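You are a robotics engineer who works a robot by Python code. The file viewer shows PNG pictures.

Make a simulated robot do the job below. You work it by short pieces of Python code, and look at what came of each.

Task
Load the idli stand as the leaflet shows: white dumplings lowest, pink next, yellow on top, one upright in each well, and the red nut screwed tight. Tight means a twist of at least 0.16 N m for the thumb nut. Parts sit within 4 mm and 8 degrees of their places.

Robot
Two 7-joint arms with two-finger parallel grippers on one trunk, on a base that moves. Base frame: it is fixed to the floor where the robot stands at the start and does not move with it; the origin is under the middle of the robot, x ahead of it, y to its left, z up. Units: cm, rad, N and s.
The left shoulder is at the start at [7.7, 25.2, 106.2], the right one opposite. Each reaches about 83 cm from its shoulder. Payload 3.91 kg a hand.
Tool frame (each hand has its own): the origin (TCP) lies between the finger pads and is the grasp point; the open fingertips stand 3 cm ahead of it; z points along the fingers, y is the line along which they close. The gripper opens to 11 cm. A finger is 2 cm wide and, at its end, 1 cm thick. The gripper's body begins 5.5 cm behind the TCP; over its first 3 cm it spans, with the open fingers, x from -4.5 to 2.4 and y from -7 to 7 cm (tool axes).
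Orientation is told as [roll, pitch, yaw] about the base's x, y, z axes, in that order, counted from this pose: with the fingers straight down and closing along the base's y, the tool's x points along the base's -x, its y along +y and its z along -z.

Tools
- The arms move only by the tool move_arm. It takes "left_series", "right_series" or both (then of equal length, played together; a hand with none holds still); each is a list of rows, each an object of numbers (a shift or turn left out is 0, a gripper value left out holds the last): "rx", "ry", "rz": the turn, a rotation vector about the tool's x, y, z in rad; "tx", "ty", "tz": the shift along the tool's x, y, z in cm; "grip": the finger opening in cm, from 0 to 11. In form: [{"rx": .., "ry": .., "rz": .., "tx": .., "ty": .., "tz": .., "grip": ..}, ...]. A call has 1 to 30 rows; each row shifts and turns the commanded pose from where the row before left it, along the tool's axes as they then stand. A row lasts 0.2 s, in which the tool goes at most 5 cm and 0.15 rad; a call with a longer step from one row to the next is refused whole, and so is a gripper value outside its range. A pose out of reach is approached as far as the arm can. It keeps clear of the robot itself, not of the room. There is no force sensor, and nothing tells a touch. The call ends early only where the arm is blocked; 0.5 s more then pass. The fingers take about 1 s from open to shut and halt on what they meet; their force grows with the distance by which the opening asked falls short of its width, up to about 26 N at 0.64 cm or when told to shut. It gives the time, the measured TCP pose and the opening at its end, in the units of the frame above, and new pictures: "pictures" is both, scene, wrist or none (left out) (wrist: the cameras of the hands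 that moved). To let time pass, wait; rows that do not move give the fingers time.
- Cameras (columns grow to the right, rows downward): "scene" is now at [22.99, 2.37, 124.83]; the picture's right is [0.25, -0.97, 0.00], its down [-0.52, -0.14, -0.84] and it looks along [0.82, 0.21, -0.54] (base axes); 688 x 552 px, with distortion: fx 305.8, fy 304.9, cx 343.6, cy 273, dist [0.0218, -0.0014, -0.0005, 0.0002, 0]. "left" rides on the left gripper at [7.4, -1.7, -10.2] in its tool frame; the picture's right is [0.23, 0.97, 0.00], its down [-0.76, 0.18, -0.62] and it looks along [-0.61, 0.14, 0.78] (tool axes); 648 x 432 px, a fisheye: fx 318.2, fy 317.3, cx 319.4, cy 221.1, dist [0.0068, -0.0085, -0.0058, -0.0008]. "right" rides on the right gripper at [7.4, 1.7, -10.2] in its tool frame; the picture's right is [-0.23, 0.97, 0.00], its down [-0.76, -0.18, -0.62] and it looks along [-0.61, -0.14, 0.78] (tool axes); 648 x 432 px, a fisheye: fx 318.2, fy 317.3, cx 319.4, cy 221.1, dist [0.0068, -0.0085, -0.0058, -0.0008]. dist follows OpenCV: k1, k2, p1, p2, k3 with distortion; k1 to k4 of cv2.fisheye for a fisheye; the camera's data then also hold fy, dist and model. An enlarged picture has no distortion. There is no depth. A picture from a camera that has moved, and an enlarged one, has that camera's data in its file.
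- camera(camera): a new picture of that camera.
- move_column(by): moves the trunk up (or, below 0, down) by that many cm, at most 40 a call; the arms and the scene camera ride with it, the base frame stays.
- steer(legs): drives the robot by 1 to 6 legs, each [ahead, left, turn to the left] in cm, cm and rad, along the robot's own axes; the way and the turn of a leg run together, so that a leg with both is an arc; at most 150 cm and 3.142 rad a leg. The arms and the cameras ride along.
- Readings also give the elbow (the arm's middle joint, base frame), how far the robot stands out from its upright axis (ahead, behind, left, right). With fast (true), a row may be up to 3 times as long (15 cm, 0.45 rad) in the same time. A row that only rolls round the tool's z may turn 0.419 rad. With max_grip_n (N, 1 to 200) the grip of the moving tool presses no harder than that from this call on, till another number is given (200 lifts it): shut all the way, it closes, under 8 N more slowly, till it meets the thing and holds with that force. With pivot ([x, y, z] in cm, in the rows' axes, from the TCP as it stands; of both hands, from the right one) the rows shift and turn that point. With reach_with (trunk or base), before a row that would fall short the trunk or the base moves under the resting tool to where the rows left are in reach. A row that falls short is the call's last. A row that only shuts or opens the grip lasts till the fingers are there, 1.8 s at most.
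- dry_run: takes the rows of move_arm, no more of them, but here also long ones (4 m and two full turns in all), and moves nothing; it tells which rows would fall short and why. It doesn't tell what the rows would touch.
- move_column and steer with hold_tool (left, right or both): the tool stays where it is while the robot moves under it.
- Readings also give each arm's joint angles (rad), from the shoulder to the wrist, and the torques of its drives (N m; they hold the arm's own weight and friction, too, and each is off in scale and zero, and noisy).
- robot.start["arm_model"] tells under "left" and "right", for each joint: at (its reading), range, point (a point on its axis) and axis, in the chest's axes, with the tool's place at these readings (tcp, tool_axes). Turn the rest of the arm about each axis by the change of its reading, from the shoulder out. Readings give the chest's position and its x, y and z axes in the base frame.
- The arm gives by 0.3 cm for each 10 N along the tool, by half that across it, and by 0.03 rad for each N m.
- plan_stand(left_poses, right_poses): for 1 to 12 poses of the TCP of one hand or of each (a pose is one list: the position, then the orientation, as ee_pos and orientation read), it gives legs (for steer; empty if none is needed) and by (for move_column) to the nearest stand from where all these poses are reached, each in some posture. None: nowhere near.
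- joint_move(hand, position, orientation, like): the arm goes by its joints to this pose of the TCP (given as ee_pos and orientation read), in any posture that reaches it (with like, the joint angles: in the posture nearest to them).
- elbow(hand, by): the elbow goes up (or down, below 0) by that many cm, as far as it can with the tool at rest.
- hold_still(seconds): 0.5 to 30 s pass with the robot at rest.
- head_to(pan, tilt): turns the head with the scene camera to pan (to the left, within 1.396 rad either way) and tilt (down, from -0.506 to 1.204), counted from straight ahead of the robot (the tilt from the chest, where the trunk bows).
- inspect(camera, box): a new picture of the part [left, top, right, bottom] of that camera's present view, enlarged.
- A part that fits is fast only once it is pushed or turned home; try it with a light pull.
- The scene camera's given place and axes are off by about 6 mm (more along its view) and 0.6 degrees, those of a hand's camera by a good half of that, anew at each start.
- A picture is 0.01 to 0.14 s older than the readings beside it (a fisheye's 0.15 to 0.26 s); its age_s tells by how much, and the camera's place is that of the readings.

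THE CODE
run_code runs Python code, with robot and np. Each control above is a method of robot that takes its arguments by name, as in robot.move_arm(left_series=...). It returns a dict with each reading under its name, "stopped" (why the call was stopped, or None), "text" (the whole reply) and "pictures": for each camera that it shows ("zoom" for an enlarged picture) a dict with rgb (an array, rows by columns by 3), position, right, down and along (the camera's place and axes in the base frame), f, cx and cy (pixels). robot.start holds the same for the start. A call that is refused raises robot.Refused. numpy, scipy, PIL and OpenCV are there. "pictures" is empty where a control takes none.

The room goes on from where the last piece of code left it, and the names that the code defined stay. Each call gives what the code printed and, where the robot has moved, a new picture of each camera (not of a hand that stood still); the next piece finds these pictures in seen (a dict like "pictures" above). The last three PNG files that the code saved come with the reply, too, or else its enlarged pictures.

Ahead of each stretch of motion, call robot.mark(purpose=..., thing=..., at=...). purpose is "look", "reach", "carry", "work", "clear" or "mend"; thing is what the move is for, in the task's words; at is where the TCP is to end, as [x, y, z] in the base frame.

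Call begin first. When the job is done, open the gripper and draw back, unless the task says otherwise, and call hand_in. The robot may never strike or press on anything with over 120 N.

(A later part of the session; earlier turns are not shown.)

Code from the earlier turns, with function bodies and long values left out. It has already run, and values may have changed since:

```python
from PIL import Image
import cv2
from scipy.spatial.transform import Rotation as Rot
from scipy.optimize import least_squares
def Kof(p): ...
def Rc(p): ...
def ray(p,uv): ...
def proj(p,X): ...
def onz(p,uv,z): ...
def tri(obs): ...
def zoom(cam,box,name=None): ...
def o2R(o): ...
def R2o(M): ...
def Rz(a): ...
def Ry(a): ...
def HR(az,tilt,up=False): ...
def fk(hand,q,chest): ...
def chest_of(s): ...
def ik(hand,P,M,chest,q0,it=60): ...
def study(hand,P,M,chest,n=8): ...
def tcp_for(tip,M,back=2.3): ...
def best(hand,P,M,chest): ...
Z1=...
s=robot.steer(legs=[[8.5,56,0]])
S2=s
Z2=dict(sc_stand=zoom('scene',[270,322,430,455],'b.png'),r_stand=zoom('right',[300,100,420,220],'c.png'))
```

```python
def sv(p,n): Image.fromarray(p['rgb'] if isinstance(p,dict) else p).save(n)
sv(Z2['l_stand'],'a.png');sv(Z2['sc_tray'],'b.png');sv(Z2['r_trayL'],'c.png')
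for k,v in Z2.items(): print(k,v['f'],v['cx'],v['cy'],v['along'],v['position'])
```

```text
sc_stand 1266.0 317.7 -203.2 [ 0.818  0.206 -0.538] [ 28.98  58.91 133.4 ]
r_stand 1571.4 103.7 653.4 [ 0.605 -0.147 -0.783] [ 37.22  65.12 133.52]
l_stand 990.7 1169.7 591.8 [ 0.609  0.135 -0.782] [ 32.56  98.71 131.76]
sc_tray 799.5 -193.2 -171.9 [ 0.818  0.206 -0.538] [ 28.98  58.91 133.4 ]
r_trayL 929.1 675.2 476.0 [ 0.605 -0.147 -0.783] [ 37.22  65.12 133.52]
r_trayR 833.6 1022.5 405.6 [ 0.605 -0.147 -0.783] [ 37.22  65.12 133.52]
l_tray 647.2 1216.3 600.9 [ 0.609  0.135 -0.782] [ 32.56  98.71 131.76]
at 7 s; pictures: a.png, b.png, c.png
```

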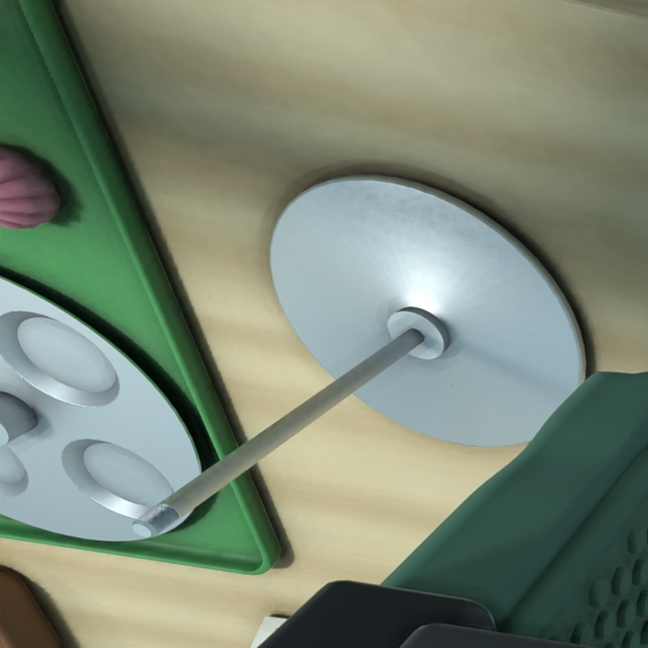

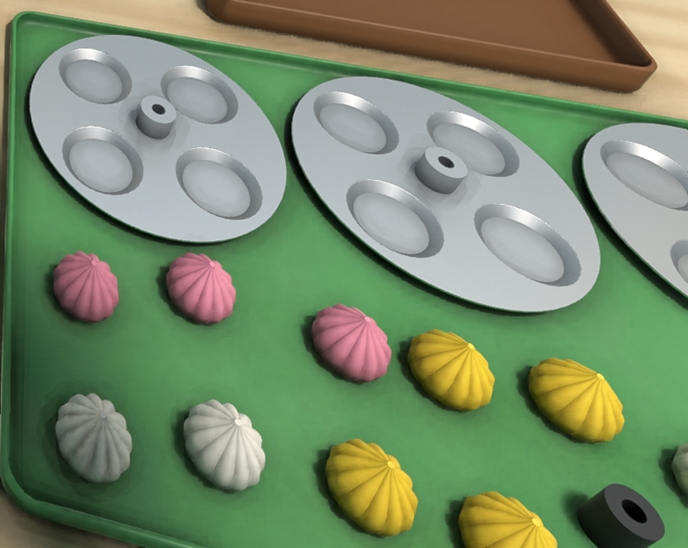

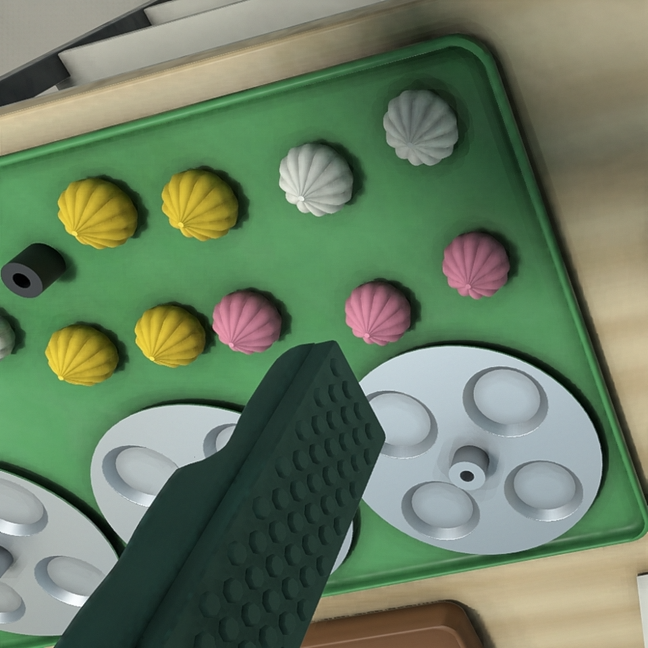

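```python
VIEWS={}   # vid -> dict(cam,pos,R)
OBS=[]     # (vid,name,dir in camera frame,sigma rad)
def vid_of(p,cam):
    key=(cam,)+tuple(np.round(p['position'],2))+tuple(np.round(p['along'],3))
    if key not in VIEWS: VIEWS[key]=dict(cam=cam,pos=np.array(p['position'],float),R=Rc(p))
    return key
def add(p,cam,name,uv,px=1.0):
    v=vid_of(p,cam);d=Rc(p).T@ray(p,uv)
    global OBS
    OBS=[o for o in OBS if not(o[0]==v and o[1]==name)]
    OBS.append((v,name,d,max(px/p['f'],0.0003)))
def hole(p,uv,r=14,dbg=False):
    "centre of the dark blob near uv"
    g=p['rgb'].astype(float).mean(2);x,y=int(round(uv[0])),int(round(uv[1]))
    x0,y0=max(x-r,0),max(y-r,0);w=g[y0:y+r+1,x0:x+r+1]
    ws=cv2.GaussianBlur(w,(0,0),1.0);c=ws[y-y0-2:y-y0+3,x-x0-2:x-x0+3].mean()
    big=cv2.resize(w,None,fx=4,fy=4,interpolation=cv2.INTER_CUBIC)
    hi=np.percentile(w,70);m=(big<(c+hi)/2).astype(np.uint8)
    n,lab=cv2.connectedComponents(m,connectivity=4);l=lab[(y-y0)*4+2,(x-x0)*4+2]
    yy,xx=np.nonzero(lab==l)
    cov=np.cov(xx,yy);ax=4*np.sqrt(np.linalg.eigvalsh(cov))/4
    c=np.array([(xx.mean()+.5)/4-.5+x0,(yy.mean()+.5)/4-.5+y0])
    if dbg or np.linalg.norm(c-uv)>2.5: print('hole',uv,'->',c,ax)
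    return c,ax
CAL={c:np.zeros(6) for c in('scene','left','right')};VN={};PTS={};PRI=[]
def cam_pose(v,cal,vn):
    V=VIEWS[v];pos=V['pos']+V['R']@cal[:3]+vn[:3]
    return pos,Rot.from_rotvec(vn[3:]).as_matrix()@V['R']@Rot.from_rotvec(cal[3:]).as_matrix()
SIG={'scene':np.array([.4,.4,.6,.007,.007,.007]),'left':np.array([.25,.25,.3,.004,.004,.004]),'right':np.array([.25,.25,.3,.004,.004,.004])}
VS=np.array([.06,.06,.06,.0015,.0015,.0015])
def ba(verbose=True):
    from scipy.sparse import lil_matrix
    cnt={}
    for o in OBS: cnt[o[1]]=cnt.get(o[1],0)+1
    obs=[o for o in OBS if cnt[o[1]]>1 or o[1] in PTS]
    names=sorted({o[1] for o in obs});vs=sorted({o[0] for o in obs});cams=['scene','left','right']
    for n in names:
        if n not in PTS:
            A=np.zeros((3,3));b=np.zeros(3)
            for v,nn,d,sg in obs:
                if nn==n:
                    pos,Rm=cam_pose(v,CAL[VIEWS[v]['cam']],np.zeros(6));w=Rm@d;M=np.eye(3)-np.outer(w,w);A+=M;b+=M@pos
            PTS[n]=np.linalg.solve(A+1e-6*np.eye(3),b+1e-6*np.array([60,40,86]))
    vi=np.array([vs.index(o[0]) for o in obs]);ni=np.array([names.index(o[1]) for o in obs]);D=np.array([o[2] for o in obs]);sg=np.array([o[3] for o in obs])
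    ci=np.array([cams.index(VIEWS[v]['cam']) for v in vs]);VP=np.array([VIEWS[v]['pos'] for v in vs]);VR=np.array([VIEWS[v]['R'] for v in vs])
    e1=np.cross(D,[0,1,0.]);e1/=np.linalg.norm(e1,axis=1)[:,None];e2=np.cross(D,e1)
    nv=len(vs);S=np.array([SIG[c] for c in cams]);X0=np.array([PTS[n] for n in names])
    def f(x):
        cal=x[:18].reshape(3,6)*S;vn=x[18:18+6*nv].reshape(nv,6)*VS;X=x[18+6*nv:].reshape(-1,3)
        pos=VP+np.einsum('vij,vj->vi',VR,cal[ci,:3])+vn[:,:3]
        Rm=Rot.from_rotvec(vn[:,3:]).as_matrix()@VR@Rot.from_rotvec(cal[ci,3:]).as_matrix()
        c=np.einsum('oji,oj->oi',Rm[vi],X[ni]-pos[vi]);c/=np.linalg.norm(c,axis=1)[:,None]
        r=np.c_[(c*e1).sum(1),(c*e2).sum(1)]/sg[:,None]
        P=dict(zip(names,X));ex=[np.atleast_1d(g(P)) for req,g in PRI if all(q in P for q in req)]
        return np.concatenate([r.ravel(),x[:18+6*nv],((X-X0)/20).ravel()]+ex)
    x0=np.r_[np.array([CAL[c] for c in cams]).ravel()/S.ravel(),np.array([VN.get(v,np.zeros(6))/VS for v in vs]).ravel(),X0.ravel()]
    r=least_squares(f,x0,loss='soft_l1',f_scale=2.5,x_scale='jac',max_nfev=40)
    x=r.x
    for i,c in enumerate(cams): CAL[c]=x[6*i:6*i+6]*S[i]
    for i,v in enumerate(vs): VN[v]=x[18+6*i:24+6*i]*VS
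    for i,n in enumerate(names): PTS[n]=x[18+6*nv+3*i:21+6*nv+3*i]
    res=f(x)[:2*len(obs)].reshape(-1,2);cov=np.sqrt(np.diag(np.linalg.inv(r.jac.T@r.jac)))
    global PSD
    PSD={n:cov[18+6*nv+3*i:21+6*nv+3*i] for i,n in enumerate(names)}
    print('rms',np.sqrt((res**2).mean()).round(2),'view noise',(np.array([VN[v] for v in vs])**2).mean(0)**.5)
    for o,e in zip(obs,res):
        if np.abs(e).max()>3.5: print('  outlier',o[0][:4],o[1],e)
    for i,c in enumerate(cams): print(c,CAL[c][:3],CAL[c][3:]*1000,'sd',cov[6*i:6*i+3]*S[i][:3])
    if verbose:
        for n in (names if verbose is True else verbose): print(n,PTS[n],PSD[n].round(2))
def fix(p,cam):
    "picture with the calibrated camera pose"
    v=vid_of(p,cam);pos,Rm=cam_pose(v,CAL[cam],VN.get(v,np.zeros(6)));q=dict(p)
    q.update(position=pos,right=Rm[:,0],down=Rm[:,1],along=Rm[:,2]);return q
def grid(ps,n,cols=3,size=330):
    ims=[cv2.resize(p['rgb'] if isinstance(p,dict) else p,(size,size),interpolation=cv2.INTER_AREA) for p in ps]
    while len(ims)%cols: ims.append(np.zeros_like(ims[0]))
    sv(np.vstack([np.hstack(ims[i:i+cols]) for i in range(0,len(ims),cols)]),n)
sv(Z2['r_trayR'],'a.png');sv(Z2['l_tray'],'b.png');sv(Z1['l_tray'],'c.png')
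```

```text
at 7 s; pictures: a.png, b.png, c.png
```

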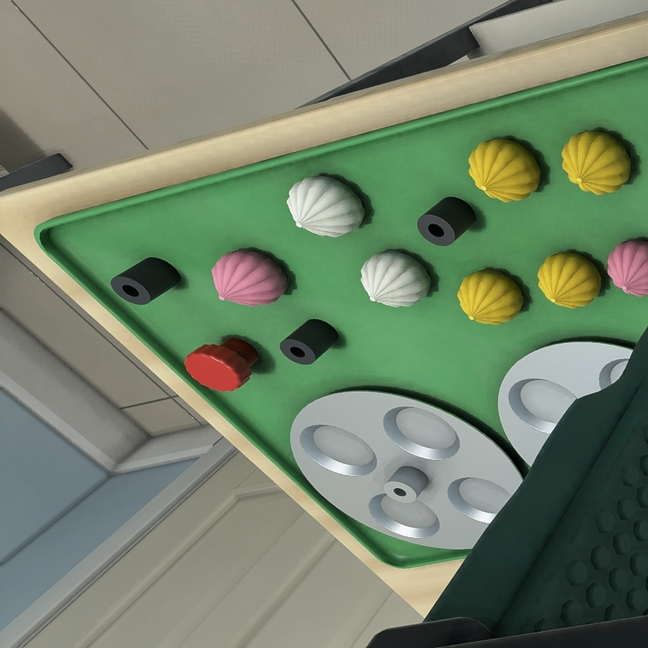

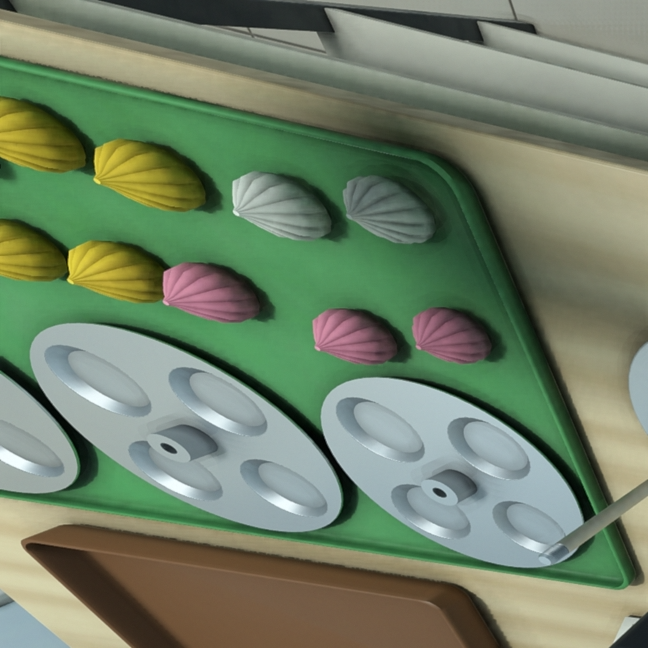

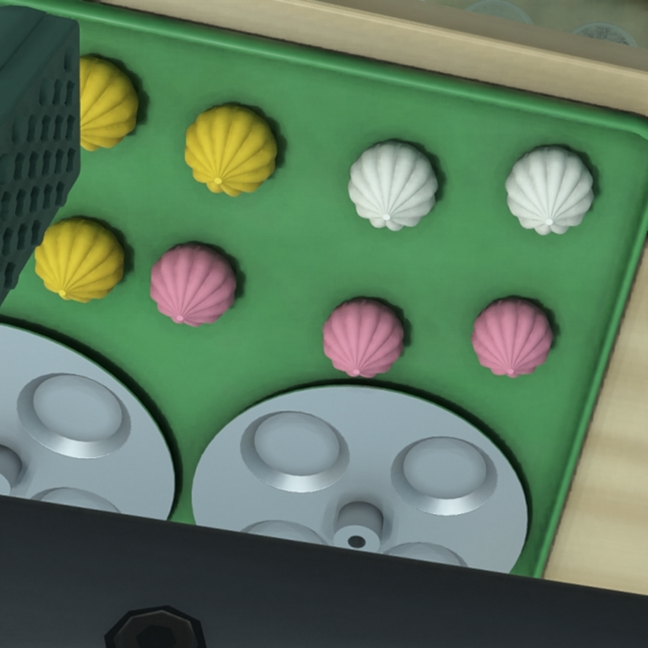

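```python
sv(Z1['sc_stand'],'a.png');sv(Z1['l_stand'],'b.png');sv(Z1['r_stand'],'c.png')
```

```text
at 7 s; pictures: a.png, b.png, c.png
```

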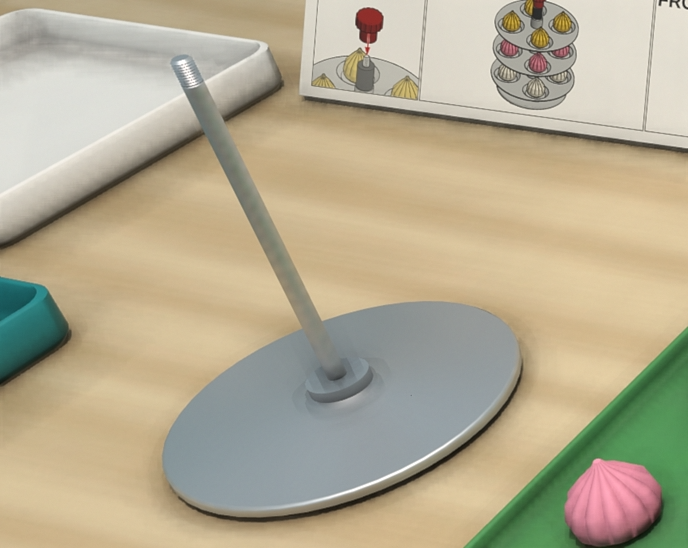

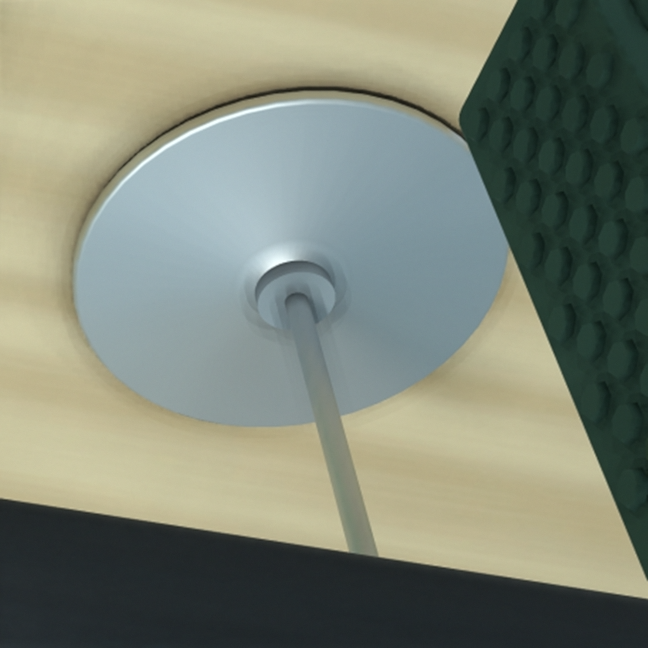

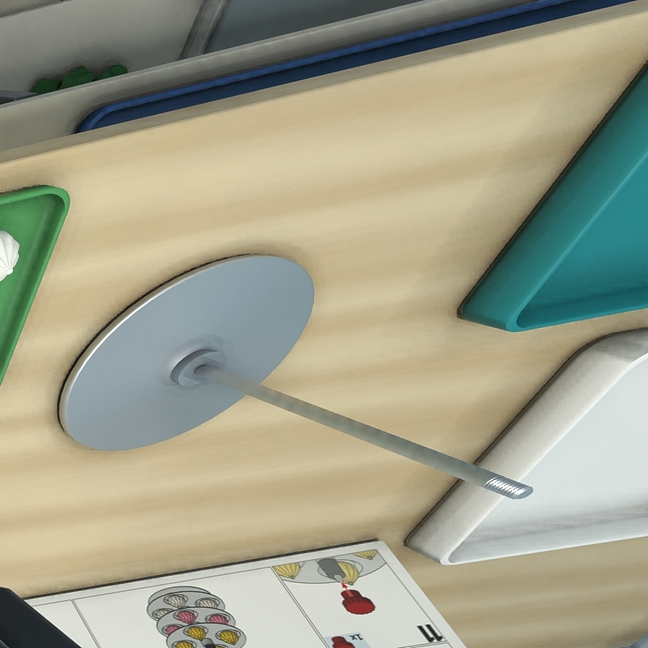

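```python
def addall(p,cam,d):
    for n,uv in d.items():
        if n[0] in 'HS':
            c,ax=hole(p,uv,r=12);add(p,cam,n,c,0.6)
        else: add(p,cam,n,uv,1.5)
addall(Z1['sc_tray'],'scene',dict(H1=(127,121),H2=(329,156),H3=(556,193),S1=(241,351),S2=(497,325),S3=(594,444),N=(604,347),Y1=(71,320),Y2=(146,350),Y3=(210,259),Y4=(289,276),P3=(146,243),P2=(59,212),P4=(486,383),W3=(351,322),W4=(330,397)))
addall(Z1['r_tray'],'right',dict(H3=(262,481),H2=(600,422),S1=(588,95),S2=(262,274),S3=(90,182),N=(125,302),W4=(430,85),W3=(453,195),P4=(240,193),Y4=(572,224)))
addall(Z1['l_tray'],'left',dict(H1=(356,541),W1=(549,222),W2=(386,217),Y1=(218,181),Y3=(64,294),P3=(180,319),P2=(359,373),P1=(511,372)))
addall(Z1['sc_stand'],'scene',dict(RT=(180,59),RF=(338,374),P1=(598,461)))
addall(Z1['l_stand'],'left',dict(RF=(297,301)))
addall(Z1['r_stand'],'right',dict(RT=(528,492),RF=(200,371)))
addall(Z2['sc_stand'],'scene',dict(RT=(337,39),RF=(331.5,338)))
addall(Z2['r_stand'],'right',dict(RT=(367.5,593),RF=(299,285)))
addall(Z2['l_stand'],'left',dict(RT=(142,530),RF=(417,336)))
addall(Z2['sc_tray'],'scene',dict(H1=(158,109),H2=(446,161),S1=(632,510),P1=(94,258),P2=(213,262),P3=(369,318),Y3=(471,346),Y4=(600,377),Y1=(392,463),Y2=(538,522),W1=(102,412),W2=(237,420)))
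addall(Z2['r_trayL'],'right',dict(H1=(467,476),S1=(21,278),W1=(416,149),W2=(301,199),Y1=(178,227),Y2=(73,227),Y4=(61,378),Y3=(152,360),P3=(231,346),P2=(370,339),P1=(474,292)))
addall(Z2['r_trayR'],'right',dict(H3=(400,491),S1=(436,229),S2=(298,351),S3=(130,289),N=(213,369),W4=(301,220),W3=(373,299),P4=(225,296)))
addall(Z2['l_tray'],'left',dict(H1=(439,492),H2=(169,449),W2=(236,207),W1=(348,205),Y1=(98,173),P3=(167,301),P2=(318,345),P1=(418,342),RT=(545,558)))
DN=['W1','W2','W3','W4','P1','P2','P3','P4','Y1','Y2','Y3','Y4']
PRI=[(['RT','RF'],lambda P:(P['RT']-P['RF'])[:2]/0.03),
(['H1','H2','H3'],lambda P:np.array([P['H1'][2]-P['H2'][2],P['H3'][2]-P['H2'][2]])/0.02),
(['S1','S2','S3'],lambda P:np.array([P['S1'][2]-P['S2'][2],P['S3'][2]-P['S2'][2]])/0.02),
(DN,lambda P:(np.array([P[n][2] for n in DN])-np.mean([P[n][2] for n in DN]))/0.04)]
ba()
```

```text
rms 0.73 view noise [0.019 0.008 0.011 0.    0.    0.001]
scene [-0.184  0.162 -0.169] [ 0.279 11.78   1.   ] sd [0.196 0.214 0.247]
left [ 0.097  0.175 -0.375] [0.78  4.443 4.127] sd [0.188 0.197 0.247]
right [-0.115 -0.048  0.481] [-1.165  3.859 -3.836] sd [0.184 0.186 0.244]
H1 [71.487 42.869 85.235] [0.25 0.2  0.25]
H2 [71.626 24.395 85.233] [0.25 0.2  0.25]
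H3 [71.798  5.684 85.233] [0.26 0.21 0.25]
N [58.42   0.811 85.094] [0.28 0.21 0.3 ]
P1 [58.352 48.339 86.049] [0.24 0.2  0.24]
P2 [59.912 41.502 86.051] [0.25 0.2  0.24]
P3 [58.619 33.47  86.062] [0.24 0.2  0.24]
P4 [53.245  7.561 86.05 ] [0.25 0.2  0.24]
RF [61.552 66.036 84.223] [0.24 0.19 0.26]
RT [ 61.548  66.041 101.596] [0.24 0.19 0.24]
S1 [52.482 23.408 85.04 ] [0.24 0.19 0.24]
S2 [58.408  7.815 85.039] [0.25 0.2  0.24]
S3 [51.648  0.777 85.038] [0.24 0.2  0.24]
W1 [50.259 48.312 86.041] [0.24 0.19 0.24]
W2 [51.479 41.596 86.056] [0.24 0.19 0.24]
W3 [55.538 17.076 86.058] [0.25 0.2  0.24]
W4 [49.959 16.448 86.054] [0.24 0.2  0.24]
Y1 [51.323 34.655 86.071] [0.24 0.19 0.24]
Y2 [50.295 28.859 86.054] [0.25 0.21 0.24]
Y3 [58.406 28.473 86.053] [0.25 0.2  0.24]
Y4 [58.254 22.447 86.059] [0.25 0.2  0.24]
at 7 s; pictures: none, as the robot has not moved
```

```python
from scipy.ndimage import map_coordinates
def circ(c,r,a=None,Rm=None):
    a=np.linspace(0,2*np.pi,90,endpoint=False) if a is None else a
    d=np.c_[r*np.cos(a),r*np.sin(a),0*a]
    return np.array(c,float)+(d if Rm is None else d@Rm.T)
def draw(p,curves,name=None,scale=1):
    im=p['rgb'].copy()
    if scale!=1: im=cv2.resize(im,None,fx=scale,fy=scale,interpolation=cv2.INTER_CUBIC)
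    for X in curves:
        uv=np.atleast_2d(proj(p,X))
        for u in uv:
            if np.all(np.abs(u)<5000): cv2.circle(im,(int(round(((u[0]+.5)*scale-.5)*16)),int(round(((u[1]+.5)*scale-.5)*16))),12,(255,0,0),-1,cv2.LINE_AA,4)
    if name: sv(im,name)
    return im
def edgepts(p,X,w=5,minc=2.0):
    "strongest edge along the normal of a projected curve"
    uv=proj(p,X);t=np.gradient(uv,axis=0);n=np.c_[t[:,1],-t[:,0]];n/=np.linalg.norm(n,axis=1)[:,None]
    s=np.arange(-w,w+.01,.25);g=cv2.GaussianBlur(p['rgb'].astype(np.float32),(0,0),0.9)
    Q=uv[:,None,:]+s[None,:,None]*n[:,None,:]
    v=np.stack([map_coordinates(g[...,c],[Q[...,1],Q[...,0]],order=3,mode='nearest') for c in range(3)],-1)
    gr=np.linalg.norm(np.gradient(v,axis=1),axis=2)*4;k=gr.argmax(1)
    H,W=g.shape[:2]
    ok=(gr.max(1)>minc)&(k>0)&(k<len(s)-1)&(uv[:,0]>w)&(uv[:,0]<W-w)&(uv[:,1]>w)&(uv[:,1]<H-w)
    return Q[np.arange(len(k)),k][ok]
def fitcirc(ps,c,r,free='xyzr',w=5,arcs=None,it=3):
    x=np.r_[c,r].astype(float);idx=['xyzr'.index(k) for k in free]
    for k in range(it):
        E=[edgepts(p,circ(x[:3],x[3],None if arcs is None else np.radians(np.linspace(*arcs[i],60))),w if k==0 else min(w,3)) for i,p in enumerate(ps)]
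        def f(y):
            xx=x.copy();xx[idx]=y
            return np.concatenate([np.linalg.norm(onz(p,e,xx[2])[:,:2]-xx[:2],axis=1)-xx[3] for p,e in zip(ps,E) if len(e)>1])
        s=least_squares(f,x[idx],loss='cauchy',f_scale=0.02);x[idx]=s.x
    return x,np.median(np.abs(s.fun)).round(3)
A=fix(Z1['r_tray'],'right');B=fix(Z1['sc_tray'],'scene');C=fix(Z2['r_trayL'],'right');D=fix(Z2['sc_tray'],'scene');E=fix(Z2['l_tray'],'left');F=fix(Z2['r_trayR'],'right')
H3=PTS['H3'];H1=PTS['H1'];H2=PTS['H2']
print('hole',fitcirc([A,B],H3,.42,'xyr',3),'hub',fitcirc([A,B],H3,1.15,'xyr',3))
print('sp hole',fitcirc([A,B],PTS['S2'],.42,'xyr',3),'sp',fitcirc([A,B],PTS['S2'],1.05,'xyr',3))
print('nut',fitcirc([A,B],PTS['N'],1.6,'xyr',4))
for z in(83,83.3,83.6):
    print(z,onz(A,[(110,455),(412,445),(270,335),(260,566)],z)-H3)
    print([onz(A,u,z)-H3 for u in[(182,421),(317,397),(334,496),(208,516)]])
G=fix(Z2['r_stand'],'right');Hh=fix(Z2['sc_stand'],'scene');I=fix(Z2['l_stand'],'left')
print('collar',fitcirc([G,Hh,I],PTS['RF'],1.3,'xyr',5),'tip',fitcirc([G],PTS['RT'],.27,'xyr',3))
print(onz(G,[(81,260),(513,230),(300,44),(290,452)],82.8)-PTS['RF'])
print('rod dia',np.linalg.norm(onz(G,(346,566),100.3)-onz(G,(376,558),100.3)))
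```

```text
hole (array([71.804,  5.687, 85.233,  0.446]), np.float64(0.005)) hub (array([71.798,  5.687, 85.233,  1.193]), np.float64(0.0))
sp hole (array([58.406,  7.819, 85.039,  0.449]), np.float64(0.003)) sp (array([58.399,  7.813, 85.039,  1.093]), np.float64(0.009))
nut (array([58.571,  0.806, 85.094,  1.657]), np.float64(0.021))
83 [[-1.968 -8.52  -2.233]
 [ 1.183  8.798 -2.233]
 [-8.303  1.932 -2.233]
 [ 9.184 -1.427 -2.233]]
[array([-3.536, -3.889, -2.233]), array([-3.548,  3.861, -2.233]), array([ 4.19 ,  3.896, -2.233]), array([ 4.137, -3.84 , -2.233])]
83.3 [[-2.215 -8.452 -1.933]
 [ 0.917  8.762 -1.933]
 [-8.512  1.938 -1.933]
 [ 8.87  -1.401 -1.933]]
[array([-3.773, -3.848, -1.933]), array([-3.785,  3.855, -1.933]), array([ 3.906,  3.89 , -1.933]), array([ 3.854, -3.799, -1.933])]
83.6 [[-2.462 -8.383 -1.633]
 [ 0.651  8.727 -1.633]
 [-8.721  1.944 -1.633]
 [ 8.556 -1.375 -1.633]]
[array([-4.011, -3.807, -1.633]), array([-4.023,  3.849, -1.633]), array([ 3.622,  3.884, -1.633]), array([ 3.57 , -3.759, -1.633])]
collar (array([61.541, 66.028, 84.223,  1.294]), np.float64(0.027)) tip (array([ 61.557,  66.015, 101.596,   0.301]), np.float64(0.006))
[[-1.94  -7.07  -1.423]
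 [ 0.344  7.36  -1.423]
 [-7.37   1.307 -1.423]
 [ 7.223 -1.317 -1.423]]
rod dia 0.7809977786575377
at 7 s; pictures: none, as the robot has not moved
```

```python
for nm,c in(('H3',H3),):
    print('plate',fitcirc([A,B,F],[c[0],c[1],83.25],8.75,'zr',4))
    for sx,sy in((1,1),(1,-1),(-1,1),(-1,-1)):
        print('well',fitcirc([A,B],[c[0]+3.85*sx,c[1]+3.85*sy,83.25],2.55,'xyr',4)[0]-np.r_[c,0])
def zoomat(cam,X,half,name=None,par=None):
    par=par or robot.camera(camera=cam)['pictures'][cam]
    u=proj(fix(par,cam),X);H,W=par['rgb'].shape[:2]
    x0=int(np.clip(u[0]-half,0,W-2*half));y0=int(np.clip(u[1]-half,0,H-2*half))
    return zoom(cam,[x0,y0,x0+2*half,y0+2*half],name)
a=zoomat('right',[55,3,84],32);af=fix(a,'right')
cs=[]
for n,r in(('S2',1.1),('S3',1.1)):
    cs+=[circ(PTS[n],r),circ(PTS[n]-[0,0,2.8],r)]
cs+=[circ(PTS['N'],1.65),circ(PTS['N']-[0,0,2.8],1.0),circ(PTS['P4']-[0,0,2.7],2.05)]
draw(af,cs,'a.png')
b=zoomat('scene',PTS['Y3']-[0,0,2],30);bf=fix(b,'scene')
draw(bf,[circ(PTS['Y3']-[0,0,2.7],2.05),circ(PTS['Y3']-[0,0,3.8],1.5),circ(PTS['Y3'],.2)],'b.png')
c=zoomat('left',PTS['P1']-[0,0,2],20);cf=fix(c,'left')
draw(cf,[circ(PTS['P1']-[0,0,2.7],2.05),circ(PTS['P1']-[0,0,3.8],1.5),circ(PTS['P1'],.2)],'c.png')
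```

```text
plate (array([71.798,  5.684, 83.413,  8.823]), np.float64(0.018))
well [ 3.987  3.854 -1.983  2.752]
well [ 4.031 -3.814 -1.983  2.75 ]
well [-3.684  3.812 -1.983  2.749]
well [-3.639 -3.858 -1.983  2.749]
at 7 s; pictures: a.png, b.png, c.png
```

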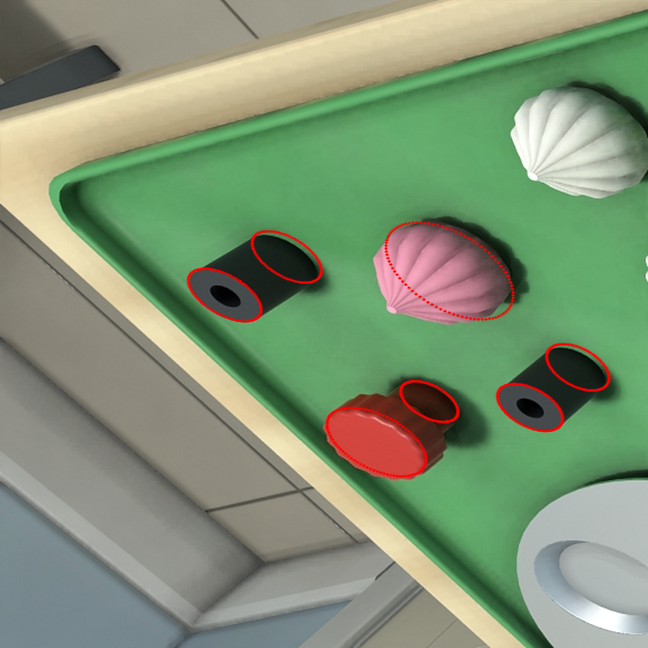

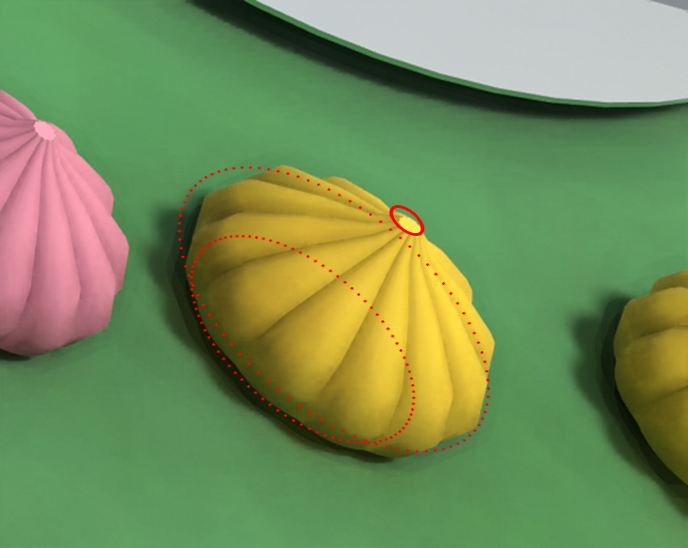

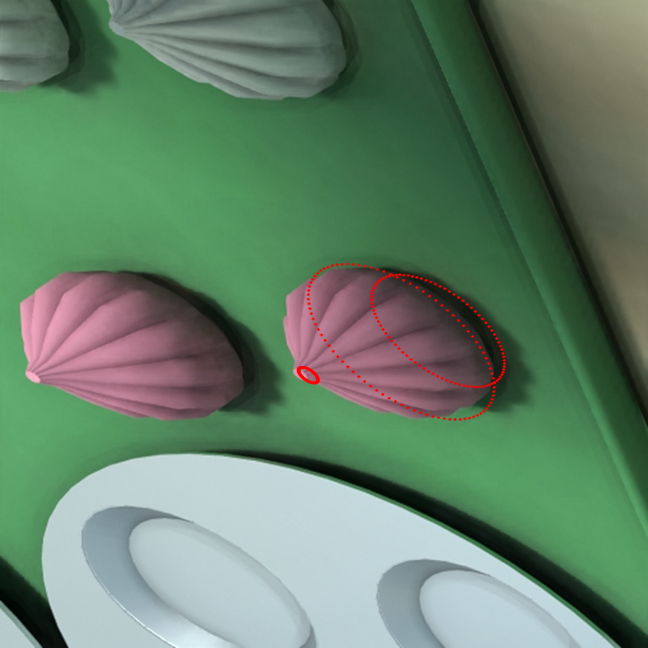

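```python
ST=S2
CMD={h:[np.array(ST[h+'_ee_pos']),o2R(ST[h+'_orientation']),11.0] for h in('left','right')}
def meas(h,s=None):
    s=s or ST;return np.array(s[h+'_ee_pos']),o2R(s[h+'_orientation'])
def boxpts(x,y,z,d=0.7):
    g=[np.linspace(a,b,max(2,int(np.ceil((b-a)/d))+1)) for a,b in(x,y,z)]
    P=np.stack(np.meshgrid(*g,indexing='ij'),-1).reshape(-1,3)
    return P[(np.isin(P[:,0],x))|(np.isin(P[:,1],y))|(np.isin(P[:,2],z))]
def handpts(h,g):
    sy=1 if h=='right' else -1
    fing=[boxpts((-1,1),tuple(sorted((s*g/2,s*(g/2+1.0)))),(0,3),.5) for s in(1,-1)]+[boxpts((-1.2,1.2),tuple(sorted((s*g/2,s*(g/2+1.7)))),(-5.5,0)) for s in(1,-1)]
    a=np.linspace(0,2*np.pi,30)
    wr=np.array([[4.8*np.cos(t),4.8*np.sin(t),z] for t in a for z in np.arange(-24,-12,1.)])
    al=np.array([-.61,-.14*sy,.78]);rt=np.array([-.23*sy,.97,0]);dn=np.cross(al,rt)
    cam=boxpts((-2.4,2.4),(-2.4,2.4),(-3,0.3))@np.array([rt,dn,al])+[7.4,1.7*sy,-10.2]
    return dict(fingers=np.vstack(fing),body=np.vstack([boxpts((-4.5,2.4),(-7.3,7.3),(-8.5,-5.5)),boxpts((-4.5,3.5),(-8,8),(-12.5,-8.5)),wr,cam]))
FLOOR=82.44
OBST={n:[PTS[n][:2].copy(),2.0,FLOOR,FLOOR+2.0] for n in DN}
OBST.update({n+'t':[PTS[n][:2].copy(),0.9,FLOOR,FLOOR+3.6] for n in DN})
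OBST.update({n:[PTS[n][:2].copy(),1.1,FLOOR,FLOOR+2.6] for n in('S1','S2','S3')})
OBST.update({n:[PTS[n][:2].copy(),1.2,FLOOR,FLOOR+2.8] for n in('H1','H2','H3')})
OBST.update({n+'p':[PTS[n][:2].copy(),8.8,FLOOR,FLOOR+1.0] for n in('H1','H2','H3')})
OBST['N']=[PTS['N'][:2].copy(),1.7,FLOOR,FLOOR+2.6];OBST['rod']=[PTS['RT'][:2].copy(),.4,82,101.6]
OBST['table']=[np.array([70.,50]),80,60,FLOOR]
def clear(h,poses,skip=(),show=3):
    out={}
    for i,(P,M,g) in enumerate(poses):
        for part,X in handpts(h,g).items():
            W=X@M.T+P
            for n,(c,r,z0,z1) in OBST.items():
                if n in skip: continue
                dr=np.linalg.norm(W[:,:2]-c,axis=1)-r;dz=np.maximum(W[:,2]-z1,z0-W[:,2])
                d=np.where((dr>0)&(dz>0),np.hypot(dr,dz),np.maximum(dr,dz)).min()
                if d<out.get((part,n),(99,))[0]: out[(part,n)]=(round(float(d),2),i)
            d=(84.0+(W[:,2]-82)*0.2-W[:,0])[(W[:,1]>48)&(W[:,2]<112)]
            if len(d) and d.min()<out.get((part,'leaflet'),(99,))[0]: out[(part,'leaflet')]=(round(float(d.min()),2),i)
    o=sorted(out.items(),key=lambda kv:kv[1][0])
    print(' clearance',[x for x in o if x[0][0]=='fingers'][:show],[x for x in o if x[0][0]=='body'][:show])
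def plan(h,wps,start=None):
    """wps: dicts P, M, g, v (cm a row on the leg to it), r (corner rounding), mid (rotation by way of). Gives poses, one a row."""
    P0,M0,g0=start or CMD[h];N=[dict(P=np.array(P0,float),M=M0,g=g0)]
    for w in wps:
        w=dict(w);w['P']=np.array(w.get('P',N[-1]['P']),float);w.setdefault('M',N[-1]['M']);w.setdefault('g',N[-1]['g']);w.setdefault('v',4.0);N.append(w)
    T=[0.]
    for a,b in zip(N,N[1:]):
        ang=np.linalg.norm(Rot.from_matrix(a['M'].T@b['M']).as_rotvec())
        T.append(T[-1]+max(np.linalg.norm(b['P']-a['P'])/b['v'],ang/0.142,b.get('n',0),1e-3))
    T=np.array(T)
    def at(t):
        k=int(np.clip(np.searchsorted(T,t)-1,0,len(T)-2));u=np.clip((t-T[k])/(T[k+1]-T[k]),0,1);a,b=N[k],N[k+1]
        return a['P']+u*(b['P']-a['P']),a['M']@Rot.from_rotvec(u*Rot.from_matrix(a['M'].T@b['M']).as_rotvec()).as_matrix(),a['g']+u*(b['g']-a['g'])
    n=int(np.ceil(T[-1]-1e-6));out=[]
    for t in np.linspace(0,T[-1],n+1)[1:]:
        P,M,g=at(t)
        for k in range(1,len(N)-1):
            r=N[k].get('r',0)
            if r>0:
                la=np.linalg.norm(N[k]['P']-N[k-1]['P']);lb=np.linalg.norm(N[k+1]['P']-N[k]['P'])
                ta=(T[k]-T[k-1])*min(.5,r/max(la,1e-6));tb=(T[k+1]-T[k])*min(.5,r/max(lb,1e-6))
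                if T[k]-ta<t<T[k]+tb:
                    u=.5*(t-T[k]+ta)/ta if t<T[k] else .5+.5*(t-T[k])/tb
                    P=(1-u)**2*at(T[k]-ta)[0]+2*u*(1-u)*N[k]['P']+u*u*at(T[k]+tb)[0]
        out.append((P,M,g))
    return out
def rows_of(h,poses,start=None):
    P0,M0,g0=start or CMD[h];rows=[]
    for P,M,g in poses:
        t=M0.T@(P-P0);r=Rot.from_matrix(M0.T@M).as_rotvec()
        d=dict(zip(('tx','ty','tz','rx','ry','rz'),[round(float(x),5) for x in np.r_[t,r]]))
        if abs(g-g0)>1e-6: d['grip']=round(float(g),2)
        rows.append(d);P0,M0,g0=P,M,g
    return rows
def report(s,hs):
    for h in hs:
        p,m=meas(h,s);print(h,'t',s['time'],'stopped',s['stopped'],'pos',p,'err',p-CMD[h][0],'rot err',Rot.from_matrix(m@CMD[h][1].T).as_rotvec()*1000,'grip',s[h+'_grip_width'],'\n  q',s[h+'_joint angles'],'elbow',s[h+'_elbow'],'tq',s[h+'_joint torques'])
def run(quiet=False,**kw):
    "run(right=poses,left=poses,...)"
    global ST
    ps={h:list(kw.pop(h)) for h in('left','right') if h in kw};n=max(len(p) for p in ps.values())
    for p in ps.values(): p+=[p[-1]]*(n-len(p))
    for i in range(0,n,30):
        s=robot.move_arm(**{h+'_series':rows_of(h,p[i:i+30]) for h,p in ps.items()},**kw);ST=s
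        for h,p in ps.items(): CMD[h]=list(p[min(i+30,n)-1])
        if s['stopped']:
            print('STOPPED',s['text']);report(s,ps)
            for h in ps: CMD[h][0],CMD[h][1]=meas(h)
            raise RuntimeError('stopped')
    if not quiet: report(s,ps)
    return s
def dry(h,poses):
    k=max(1,int(np.ceil(len(poses)/30)));ps=poses[::-1][::k][::-1]
    print(robot.dry_run(**{h+'_series':rows_of(h,ps)})['text'][:600])
def fwd(az): return np.array([np.cos(np.radians(az)),np.sin(np.radians(az)),0])
AZP=25;MP=HR(AZP,50,1)
def hubtcp(top,M=MP,az=AZP,dz=-0.72): return np.array(top)+0.64*fwd(az)+[0,0,dz]-3*M[:,2]
G1=hubtcp(PTS['H1']);pre=G1+[0,0,12]-2*fwd(AZP)
ch=chest_of(ST)
q1,e,er,pts=ik('right',pre,MP,ch,[1.8,.75,-1.55,1.9,.4,-1,-1.9]);print(G1,pre,q1,e,er,pts[3])
q0=np.array(ST['right_joint angles'])
ps=[]
for u in np.linspace(0,1,11):
    p,m,pts,_=fk('right',q0+u*(q1-q0),ch);ps.append((p,m,11));print(p.round(0),m[:,2].round(2),pts[5].round(0))
clear('right',ps)
clear('right',[(G1,MP,5)]);clear('right',[(hubtcp(PTS['RF']+[0,0,z]),MP,5) for z in (2.8,6,10,14,18)])
```

```text
[69.984 42.168 86.443] [68.171 41.323 98.443] [ 1.946  0.833 -1.577  1.966  0.824 -0.906 -2.2  ] 2.0097183471152322e-14 4.1481677908167917e-16 [ 39.097   8.753 112.158]
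[ 45.  64. 123.] [-0. -0. -1.] [ 45.  64. 142.]
[ 43.  66. 122.] [-0.24  0.24 -0.94] [ 47.  61. 140.]
[ 42.  67. 123.] [-0.43  0.48 -0.77] [ 50.  58. 137.]
[ 42.  68. 125.] [-0.53  0.68 -0.5 ] [ 52.  56. 135.]
[ 45.  69. 127.] [-0.48  0.85 -0.21] [ 54.  53. 131.]
[ 50.  68. 129.] [-0.29  0.96  0.03] [ 55.  50. 128.]
[ 57.  66. 128.] [0.01 0.99 0.16] [ 56.  47. 125.]
[ 63.  62. 124.] [0.34 0.93 0.14] [ 57.  44. 121.]
[ 68.  56. 117.] [ 0.62  0.78 -0.04] [ 57.  41. 118.]
[ 70.  49. 108.] [ 0.75  0.57 -0.33] [ 56.  38. 114.]
[68. 41. 98.] [ 0.69  0.32 -0.64] [ 55.  35. 111.]
 clearance [(('fingers', 'H1'), (11.49, 10)), (('fingers', 'H1p'), (12.31, 10)), (('fingers', 'P1t'), (12.38, 10))] [(('body', 'P2t'), (12.49, 10)), (('body', 'P1t'), (12.74, 10)), (('body', 'P3t'), (13.11, 10))]
 clearance [(('fingers', 'H1p'), (0.31, 0)), (('fingers', 'H1'), (1.3, 0)), (('fingers', 'table'), (1.31, 0))] [(('body', 'P2t'), (1.29, 0)), (('body', 'P2'), (2.11, 0)), (('body', 'P1t'), (2.46, 0))]
 clearance [(('fingers', 'rod'), (2.09, 0)), (('fingers', 'table'), (3.1, 0)), (('fingers', 'P1'), (11.0, 0))] [(('body', 'rod'), (1.6, 0)), (('body', 'table'), (5.88, 0)), (('body', 'P1'), (6.78, 0))]
at 7 s; pictures: none, as the robot has not moved
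```

```python
robot.mark(purpose='reach',thing='first plate',at=G1.round(1).tolist())
ST=robot.joint_move(hand='right',position=pre.tolist(),orientation=R2o(MP).tolist(),like=q1.tolist())
CMD['right']=[pre.copy(),MP.copy(),11.0]
report(ST,['right'])
ST=robot.head_to(pan=-0.2,tilt=0.567)
print(ST['text'])
```

```text
right t 12.2 stopped None pos [68.24 41.41 98.3 ] err [ 0.069  0.087 -0.143] rot err [ 2.22   2.862 -1.912] grip 11.01 
  q [1.929, 0.829, -1.566, 1.962, 0.822, -0.911, -2.203] elbow [39.29, 9.02, 111.92] tq [23.28, 0.08, 7.0, -0.95, -0.18, 0.32, 0.22]
time: 13.5
left_ee_pos: [39.95, 100.47, 121.71]
left_orientation: [0.001, -0.003, -0.007]
left_grip_width: 10.98
left_joint angles: [0.799, 2.087, 0.154, 1.96, 2.243, -1.82, 0.426]
left_joint torques: [3.14, 9.62, 3.54, -2.8, -0.01, -0.06, 0.01]
left_elbow: [12.34, 110.53, 131.18]
right_ee_pos: [68.26, 41.4, 98.31]
right_orientation: [-0.005, 0.871, -2.711]
right_grip_width: 11.01
right_joint angles: [1.929, 0.829, -1.566, 1.962, 0.822, -0.909, -2.203]
right_joint torques: [22.61, 0.25, 7.22, -0.6, -0.28, 0.44, 0.19]
right_elbow: [39.29, 9.02, 111.92]
trunk travel left (down, up): [-40.5, 10.9]
robot x, y, heading: [8.45, 56.95, -0.013]
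stands out: [65.0, 28.8, 61.8, 54.1]
chest position: [13.14, 56.53, 115.32]
chest axes: [[0.8979, -0.0069, -0.4401], [0.0077, 1.0, 0.0], [0.44, -0.0034, 0.898]]
head pan, tilt: [-0.201, 0.567]
at 14 s; pictures: scene, right
```

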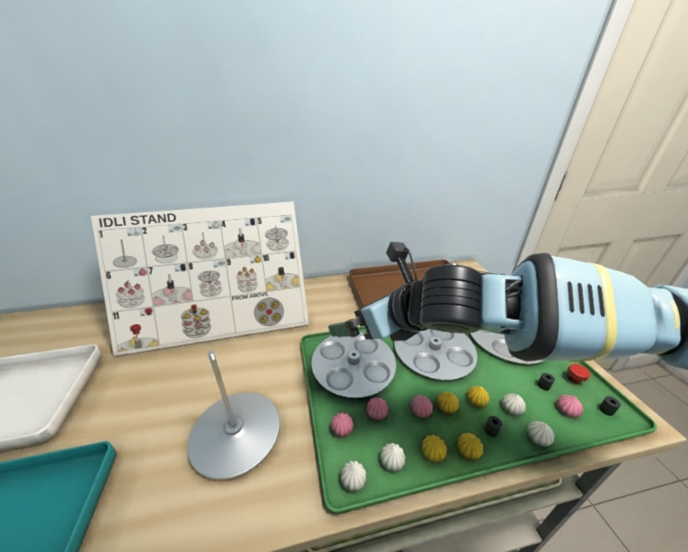

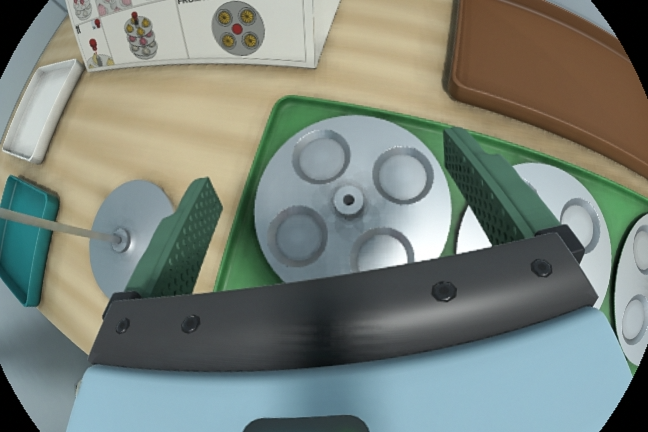

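```python
z=zoom('scene',[88,195,312,360],'a.png')
def discfit(p,X,r,wide=14,dark=None):
    "find a flat circle of radius r near X: returns its centre pixel and a score"
    g=cv2.GaussianBlur(p['rgb'].astype(np.float32),(0,0),1.0)
    gx=[cv2.Sobel(g[...,c],cv2.CV_32F,1,0,ksize=3)/8 for c in range(3)];gy=[cv2.Sobel(g[...,c],cv2.CV_32F,0,1,ksize=3)/8 for c in range(3)]
    gx=sum(gx)/3;gy=sum(gy)/3
    uv=proj(p,circ(X,r));c0=proj(p,X);t=np.roll(uv,-1,0)-np.roll(uv,1,0);n=np.c_[t[:,1],-t[:,0]];n/=np.linalg.norm(n,axis=1)[:,None]
    if ((uv-c0)*n).sum()<0:n=-n
    def score(d):
        Q=uv[None]+d[:,None,:];cc=[Q[...,1],Q[...,0]]
        v=map_coordinates(gx,cc,order=1)*n[:,0]+map_coordinates(gy,cc,order=1)*n[:,1]
        v=np.abs(v) if dark is None else (v if dark else -v)
        return (np.sign(v)*np.sqrt(np.abs(v))).mean(1)
    d0=np.zeros(2)
    for w,stp in((wide,1.),(1.2,.15)):
        s=np.arange(-w,w+1e-6,stp);d=d0+np.stack(np.meshgrid(s,s),-1).reshape(-1,2);sc_=score(d);d0=d[sc_.argmax()]
    return c0+d0,sc_.max()
FEAT=lambda n:(.45,True) if n[0] in 'HS' else (.3,None) if n=='RT' else (1.3,None) if n=='RF' else (.17,False)
def auto(cam,names,name='b.png',wide=40,half=None,commit=True):
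    par=robot.camera(camera=cam)['pictures'][cam];ims=[];H,W=par['rgb'].shape[:2];res={}
    for n in names:
        u=proj(fix(par,cam),PTS[n])
        if not(3<u[0]<W-3 and 3<u[1]<H-3): print(n,'out of view');continue
        z=zoomat(cam,PTS[n],half or 54,par=par);zf=fix(z,cam);r,dk=FEAT(n)
        c,s=discfit(zf,PTS[n],r,wide,dk);c0=proj(zf,PTS[n]);res[n]=(z,c)
        if commit: add(z,cam,n,c,1.0)
        uv=proj(zf,circ(PTS[n],r,np.linspace(0,6.28,16)))+c-c0;hw=int(max(40,np.abs(uv-c).max()*1.6))
        im=cv2.getRectSubPix(z['rgb'],(2*hw+1,2*hw+1),(float(c[0]),float(c[1])));k=200/(2*hw+1);im=cv2.resize(im,(200,200),interpolation=cv2.INTER_CUBIC)
        for q in uv: cv2.circle(im,tuple(np.round((q-c)*k+99.5).astype(int).tolist()),1,(255,0,0),-1)
        cv2.putText(im,'%s %.1f (%.0f,%.0f)'%(n,s,*(c-c0)),(2,14),0,.5,(0,0,255),1);ims.append(im)
    grid(ims,name,cols=min(5,len(ims)),size=200);return res
def drop(cam_pic,cam,names):
    global OBS
    v=vid_of(cam_pic,cam);OBS=[o for o in OBS if not(o[0]==v and o[1] in names)]
rs=auto('scene',['RT','RF','H1','H2','S1','S2','S3']+DN,'b.png',wide=25)
rr=auto('right',['H1','RF'],'c.png',wide=60)
```

```text
at 14 s; pictures: a.png, b.png, c.png
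```

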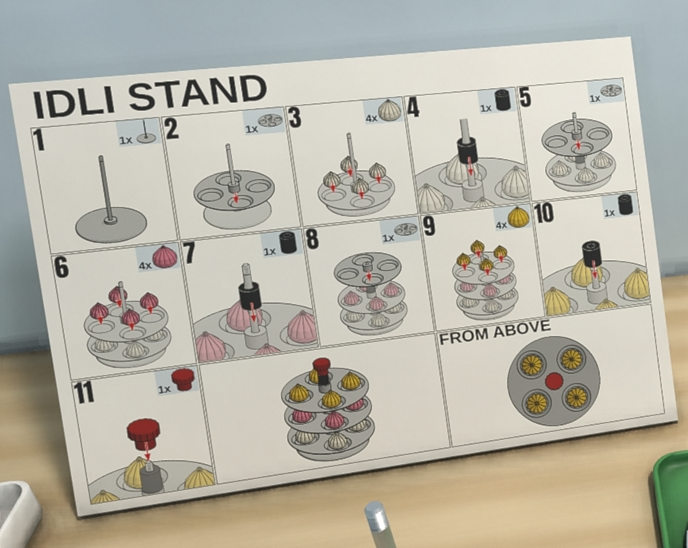

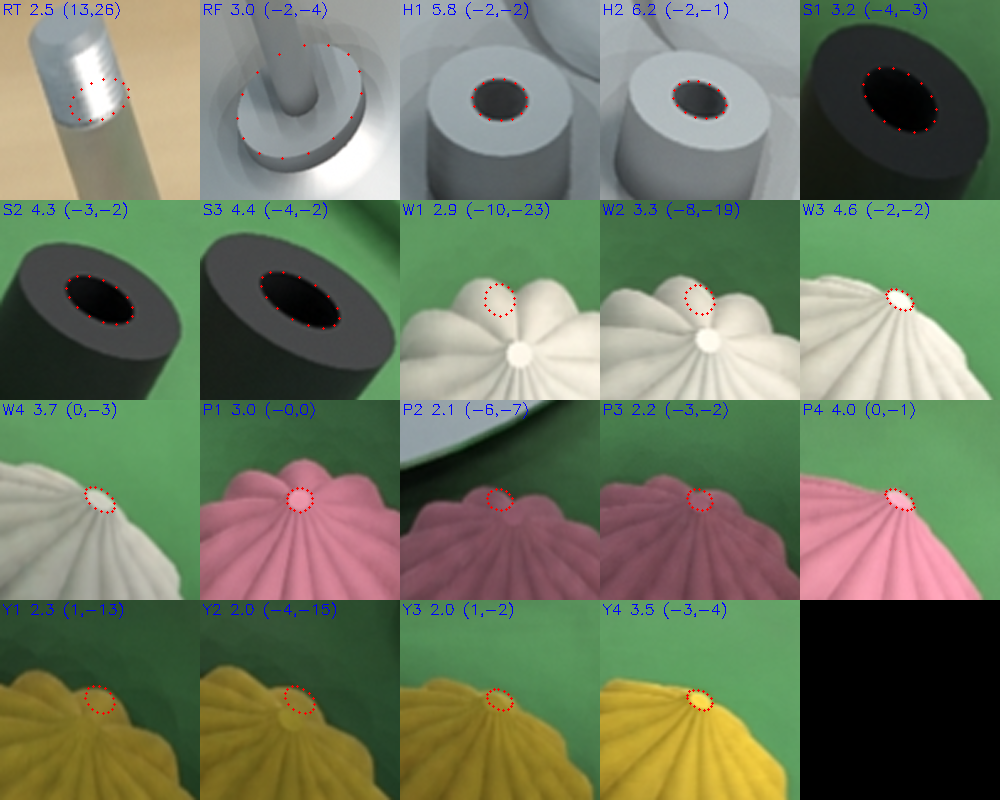

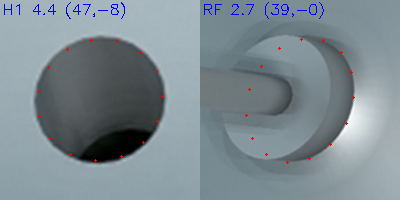

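```python
drop(rs['H1'][0],'scene',['RT','W1','W2','P2','Y1','Y2','P3','Y3'])
def crop(p,c,hw,k=4):
    x0,y0=int(c[0]-hw),int(c[1]-hw);im=np.pad(p['rgb'],((hw*2,hw*2),(hw*2,hw*2),(0,0)))[y0+2*hw:y0+4*hw,x0+2*hw:x0+4*hw]
    im=cv2.resize(im,None,fx=k,fy=k,interpolation=cv2.INTER_CUBIC)
    return im,(lambda u:(np.array(u)+.5)/k-.5+[x0,y0])
zt=rs['RT'][0];i1,f1=crop(zt,proj(fix(zt,'scene'),PTS['RT']),40,5)
zr_=rr['RF'][0];i2,f2=crop(zr_,rr['RF'][1],100,2)
zh=rr['H1'][0];i3,f3=crop(zh,rr['H1'][1],100,2)
sv(np.hstack([i1,i2,i3]),'a.png')
zf1=zoom('right',[150,160,258,268],'b.png');zf2=zoom('right',[420,110,528,218],'c.png')
```

```text
at 14 s; pictures: a.png, b.png, c.png
```

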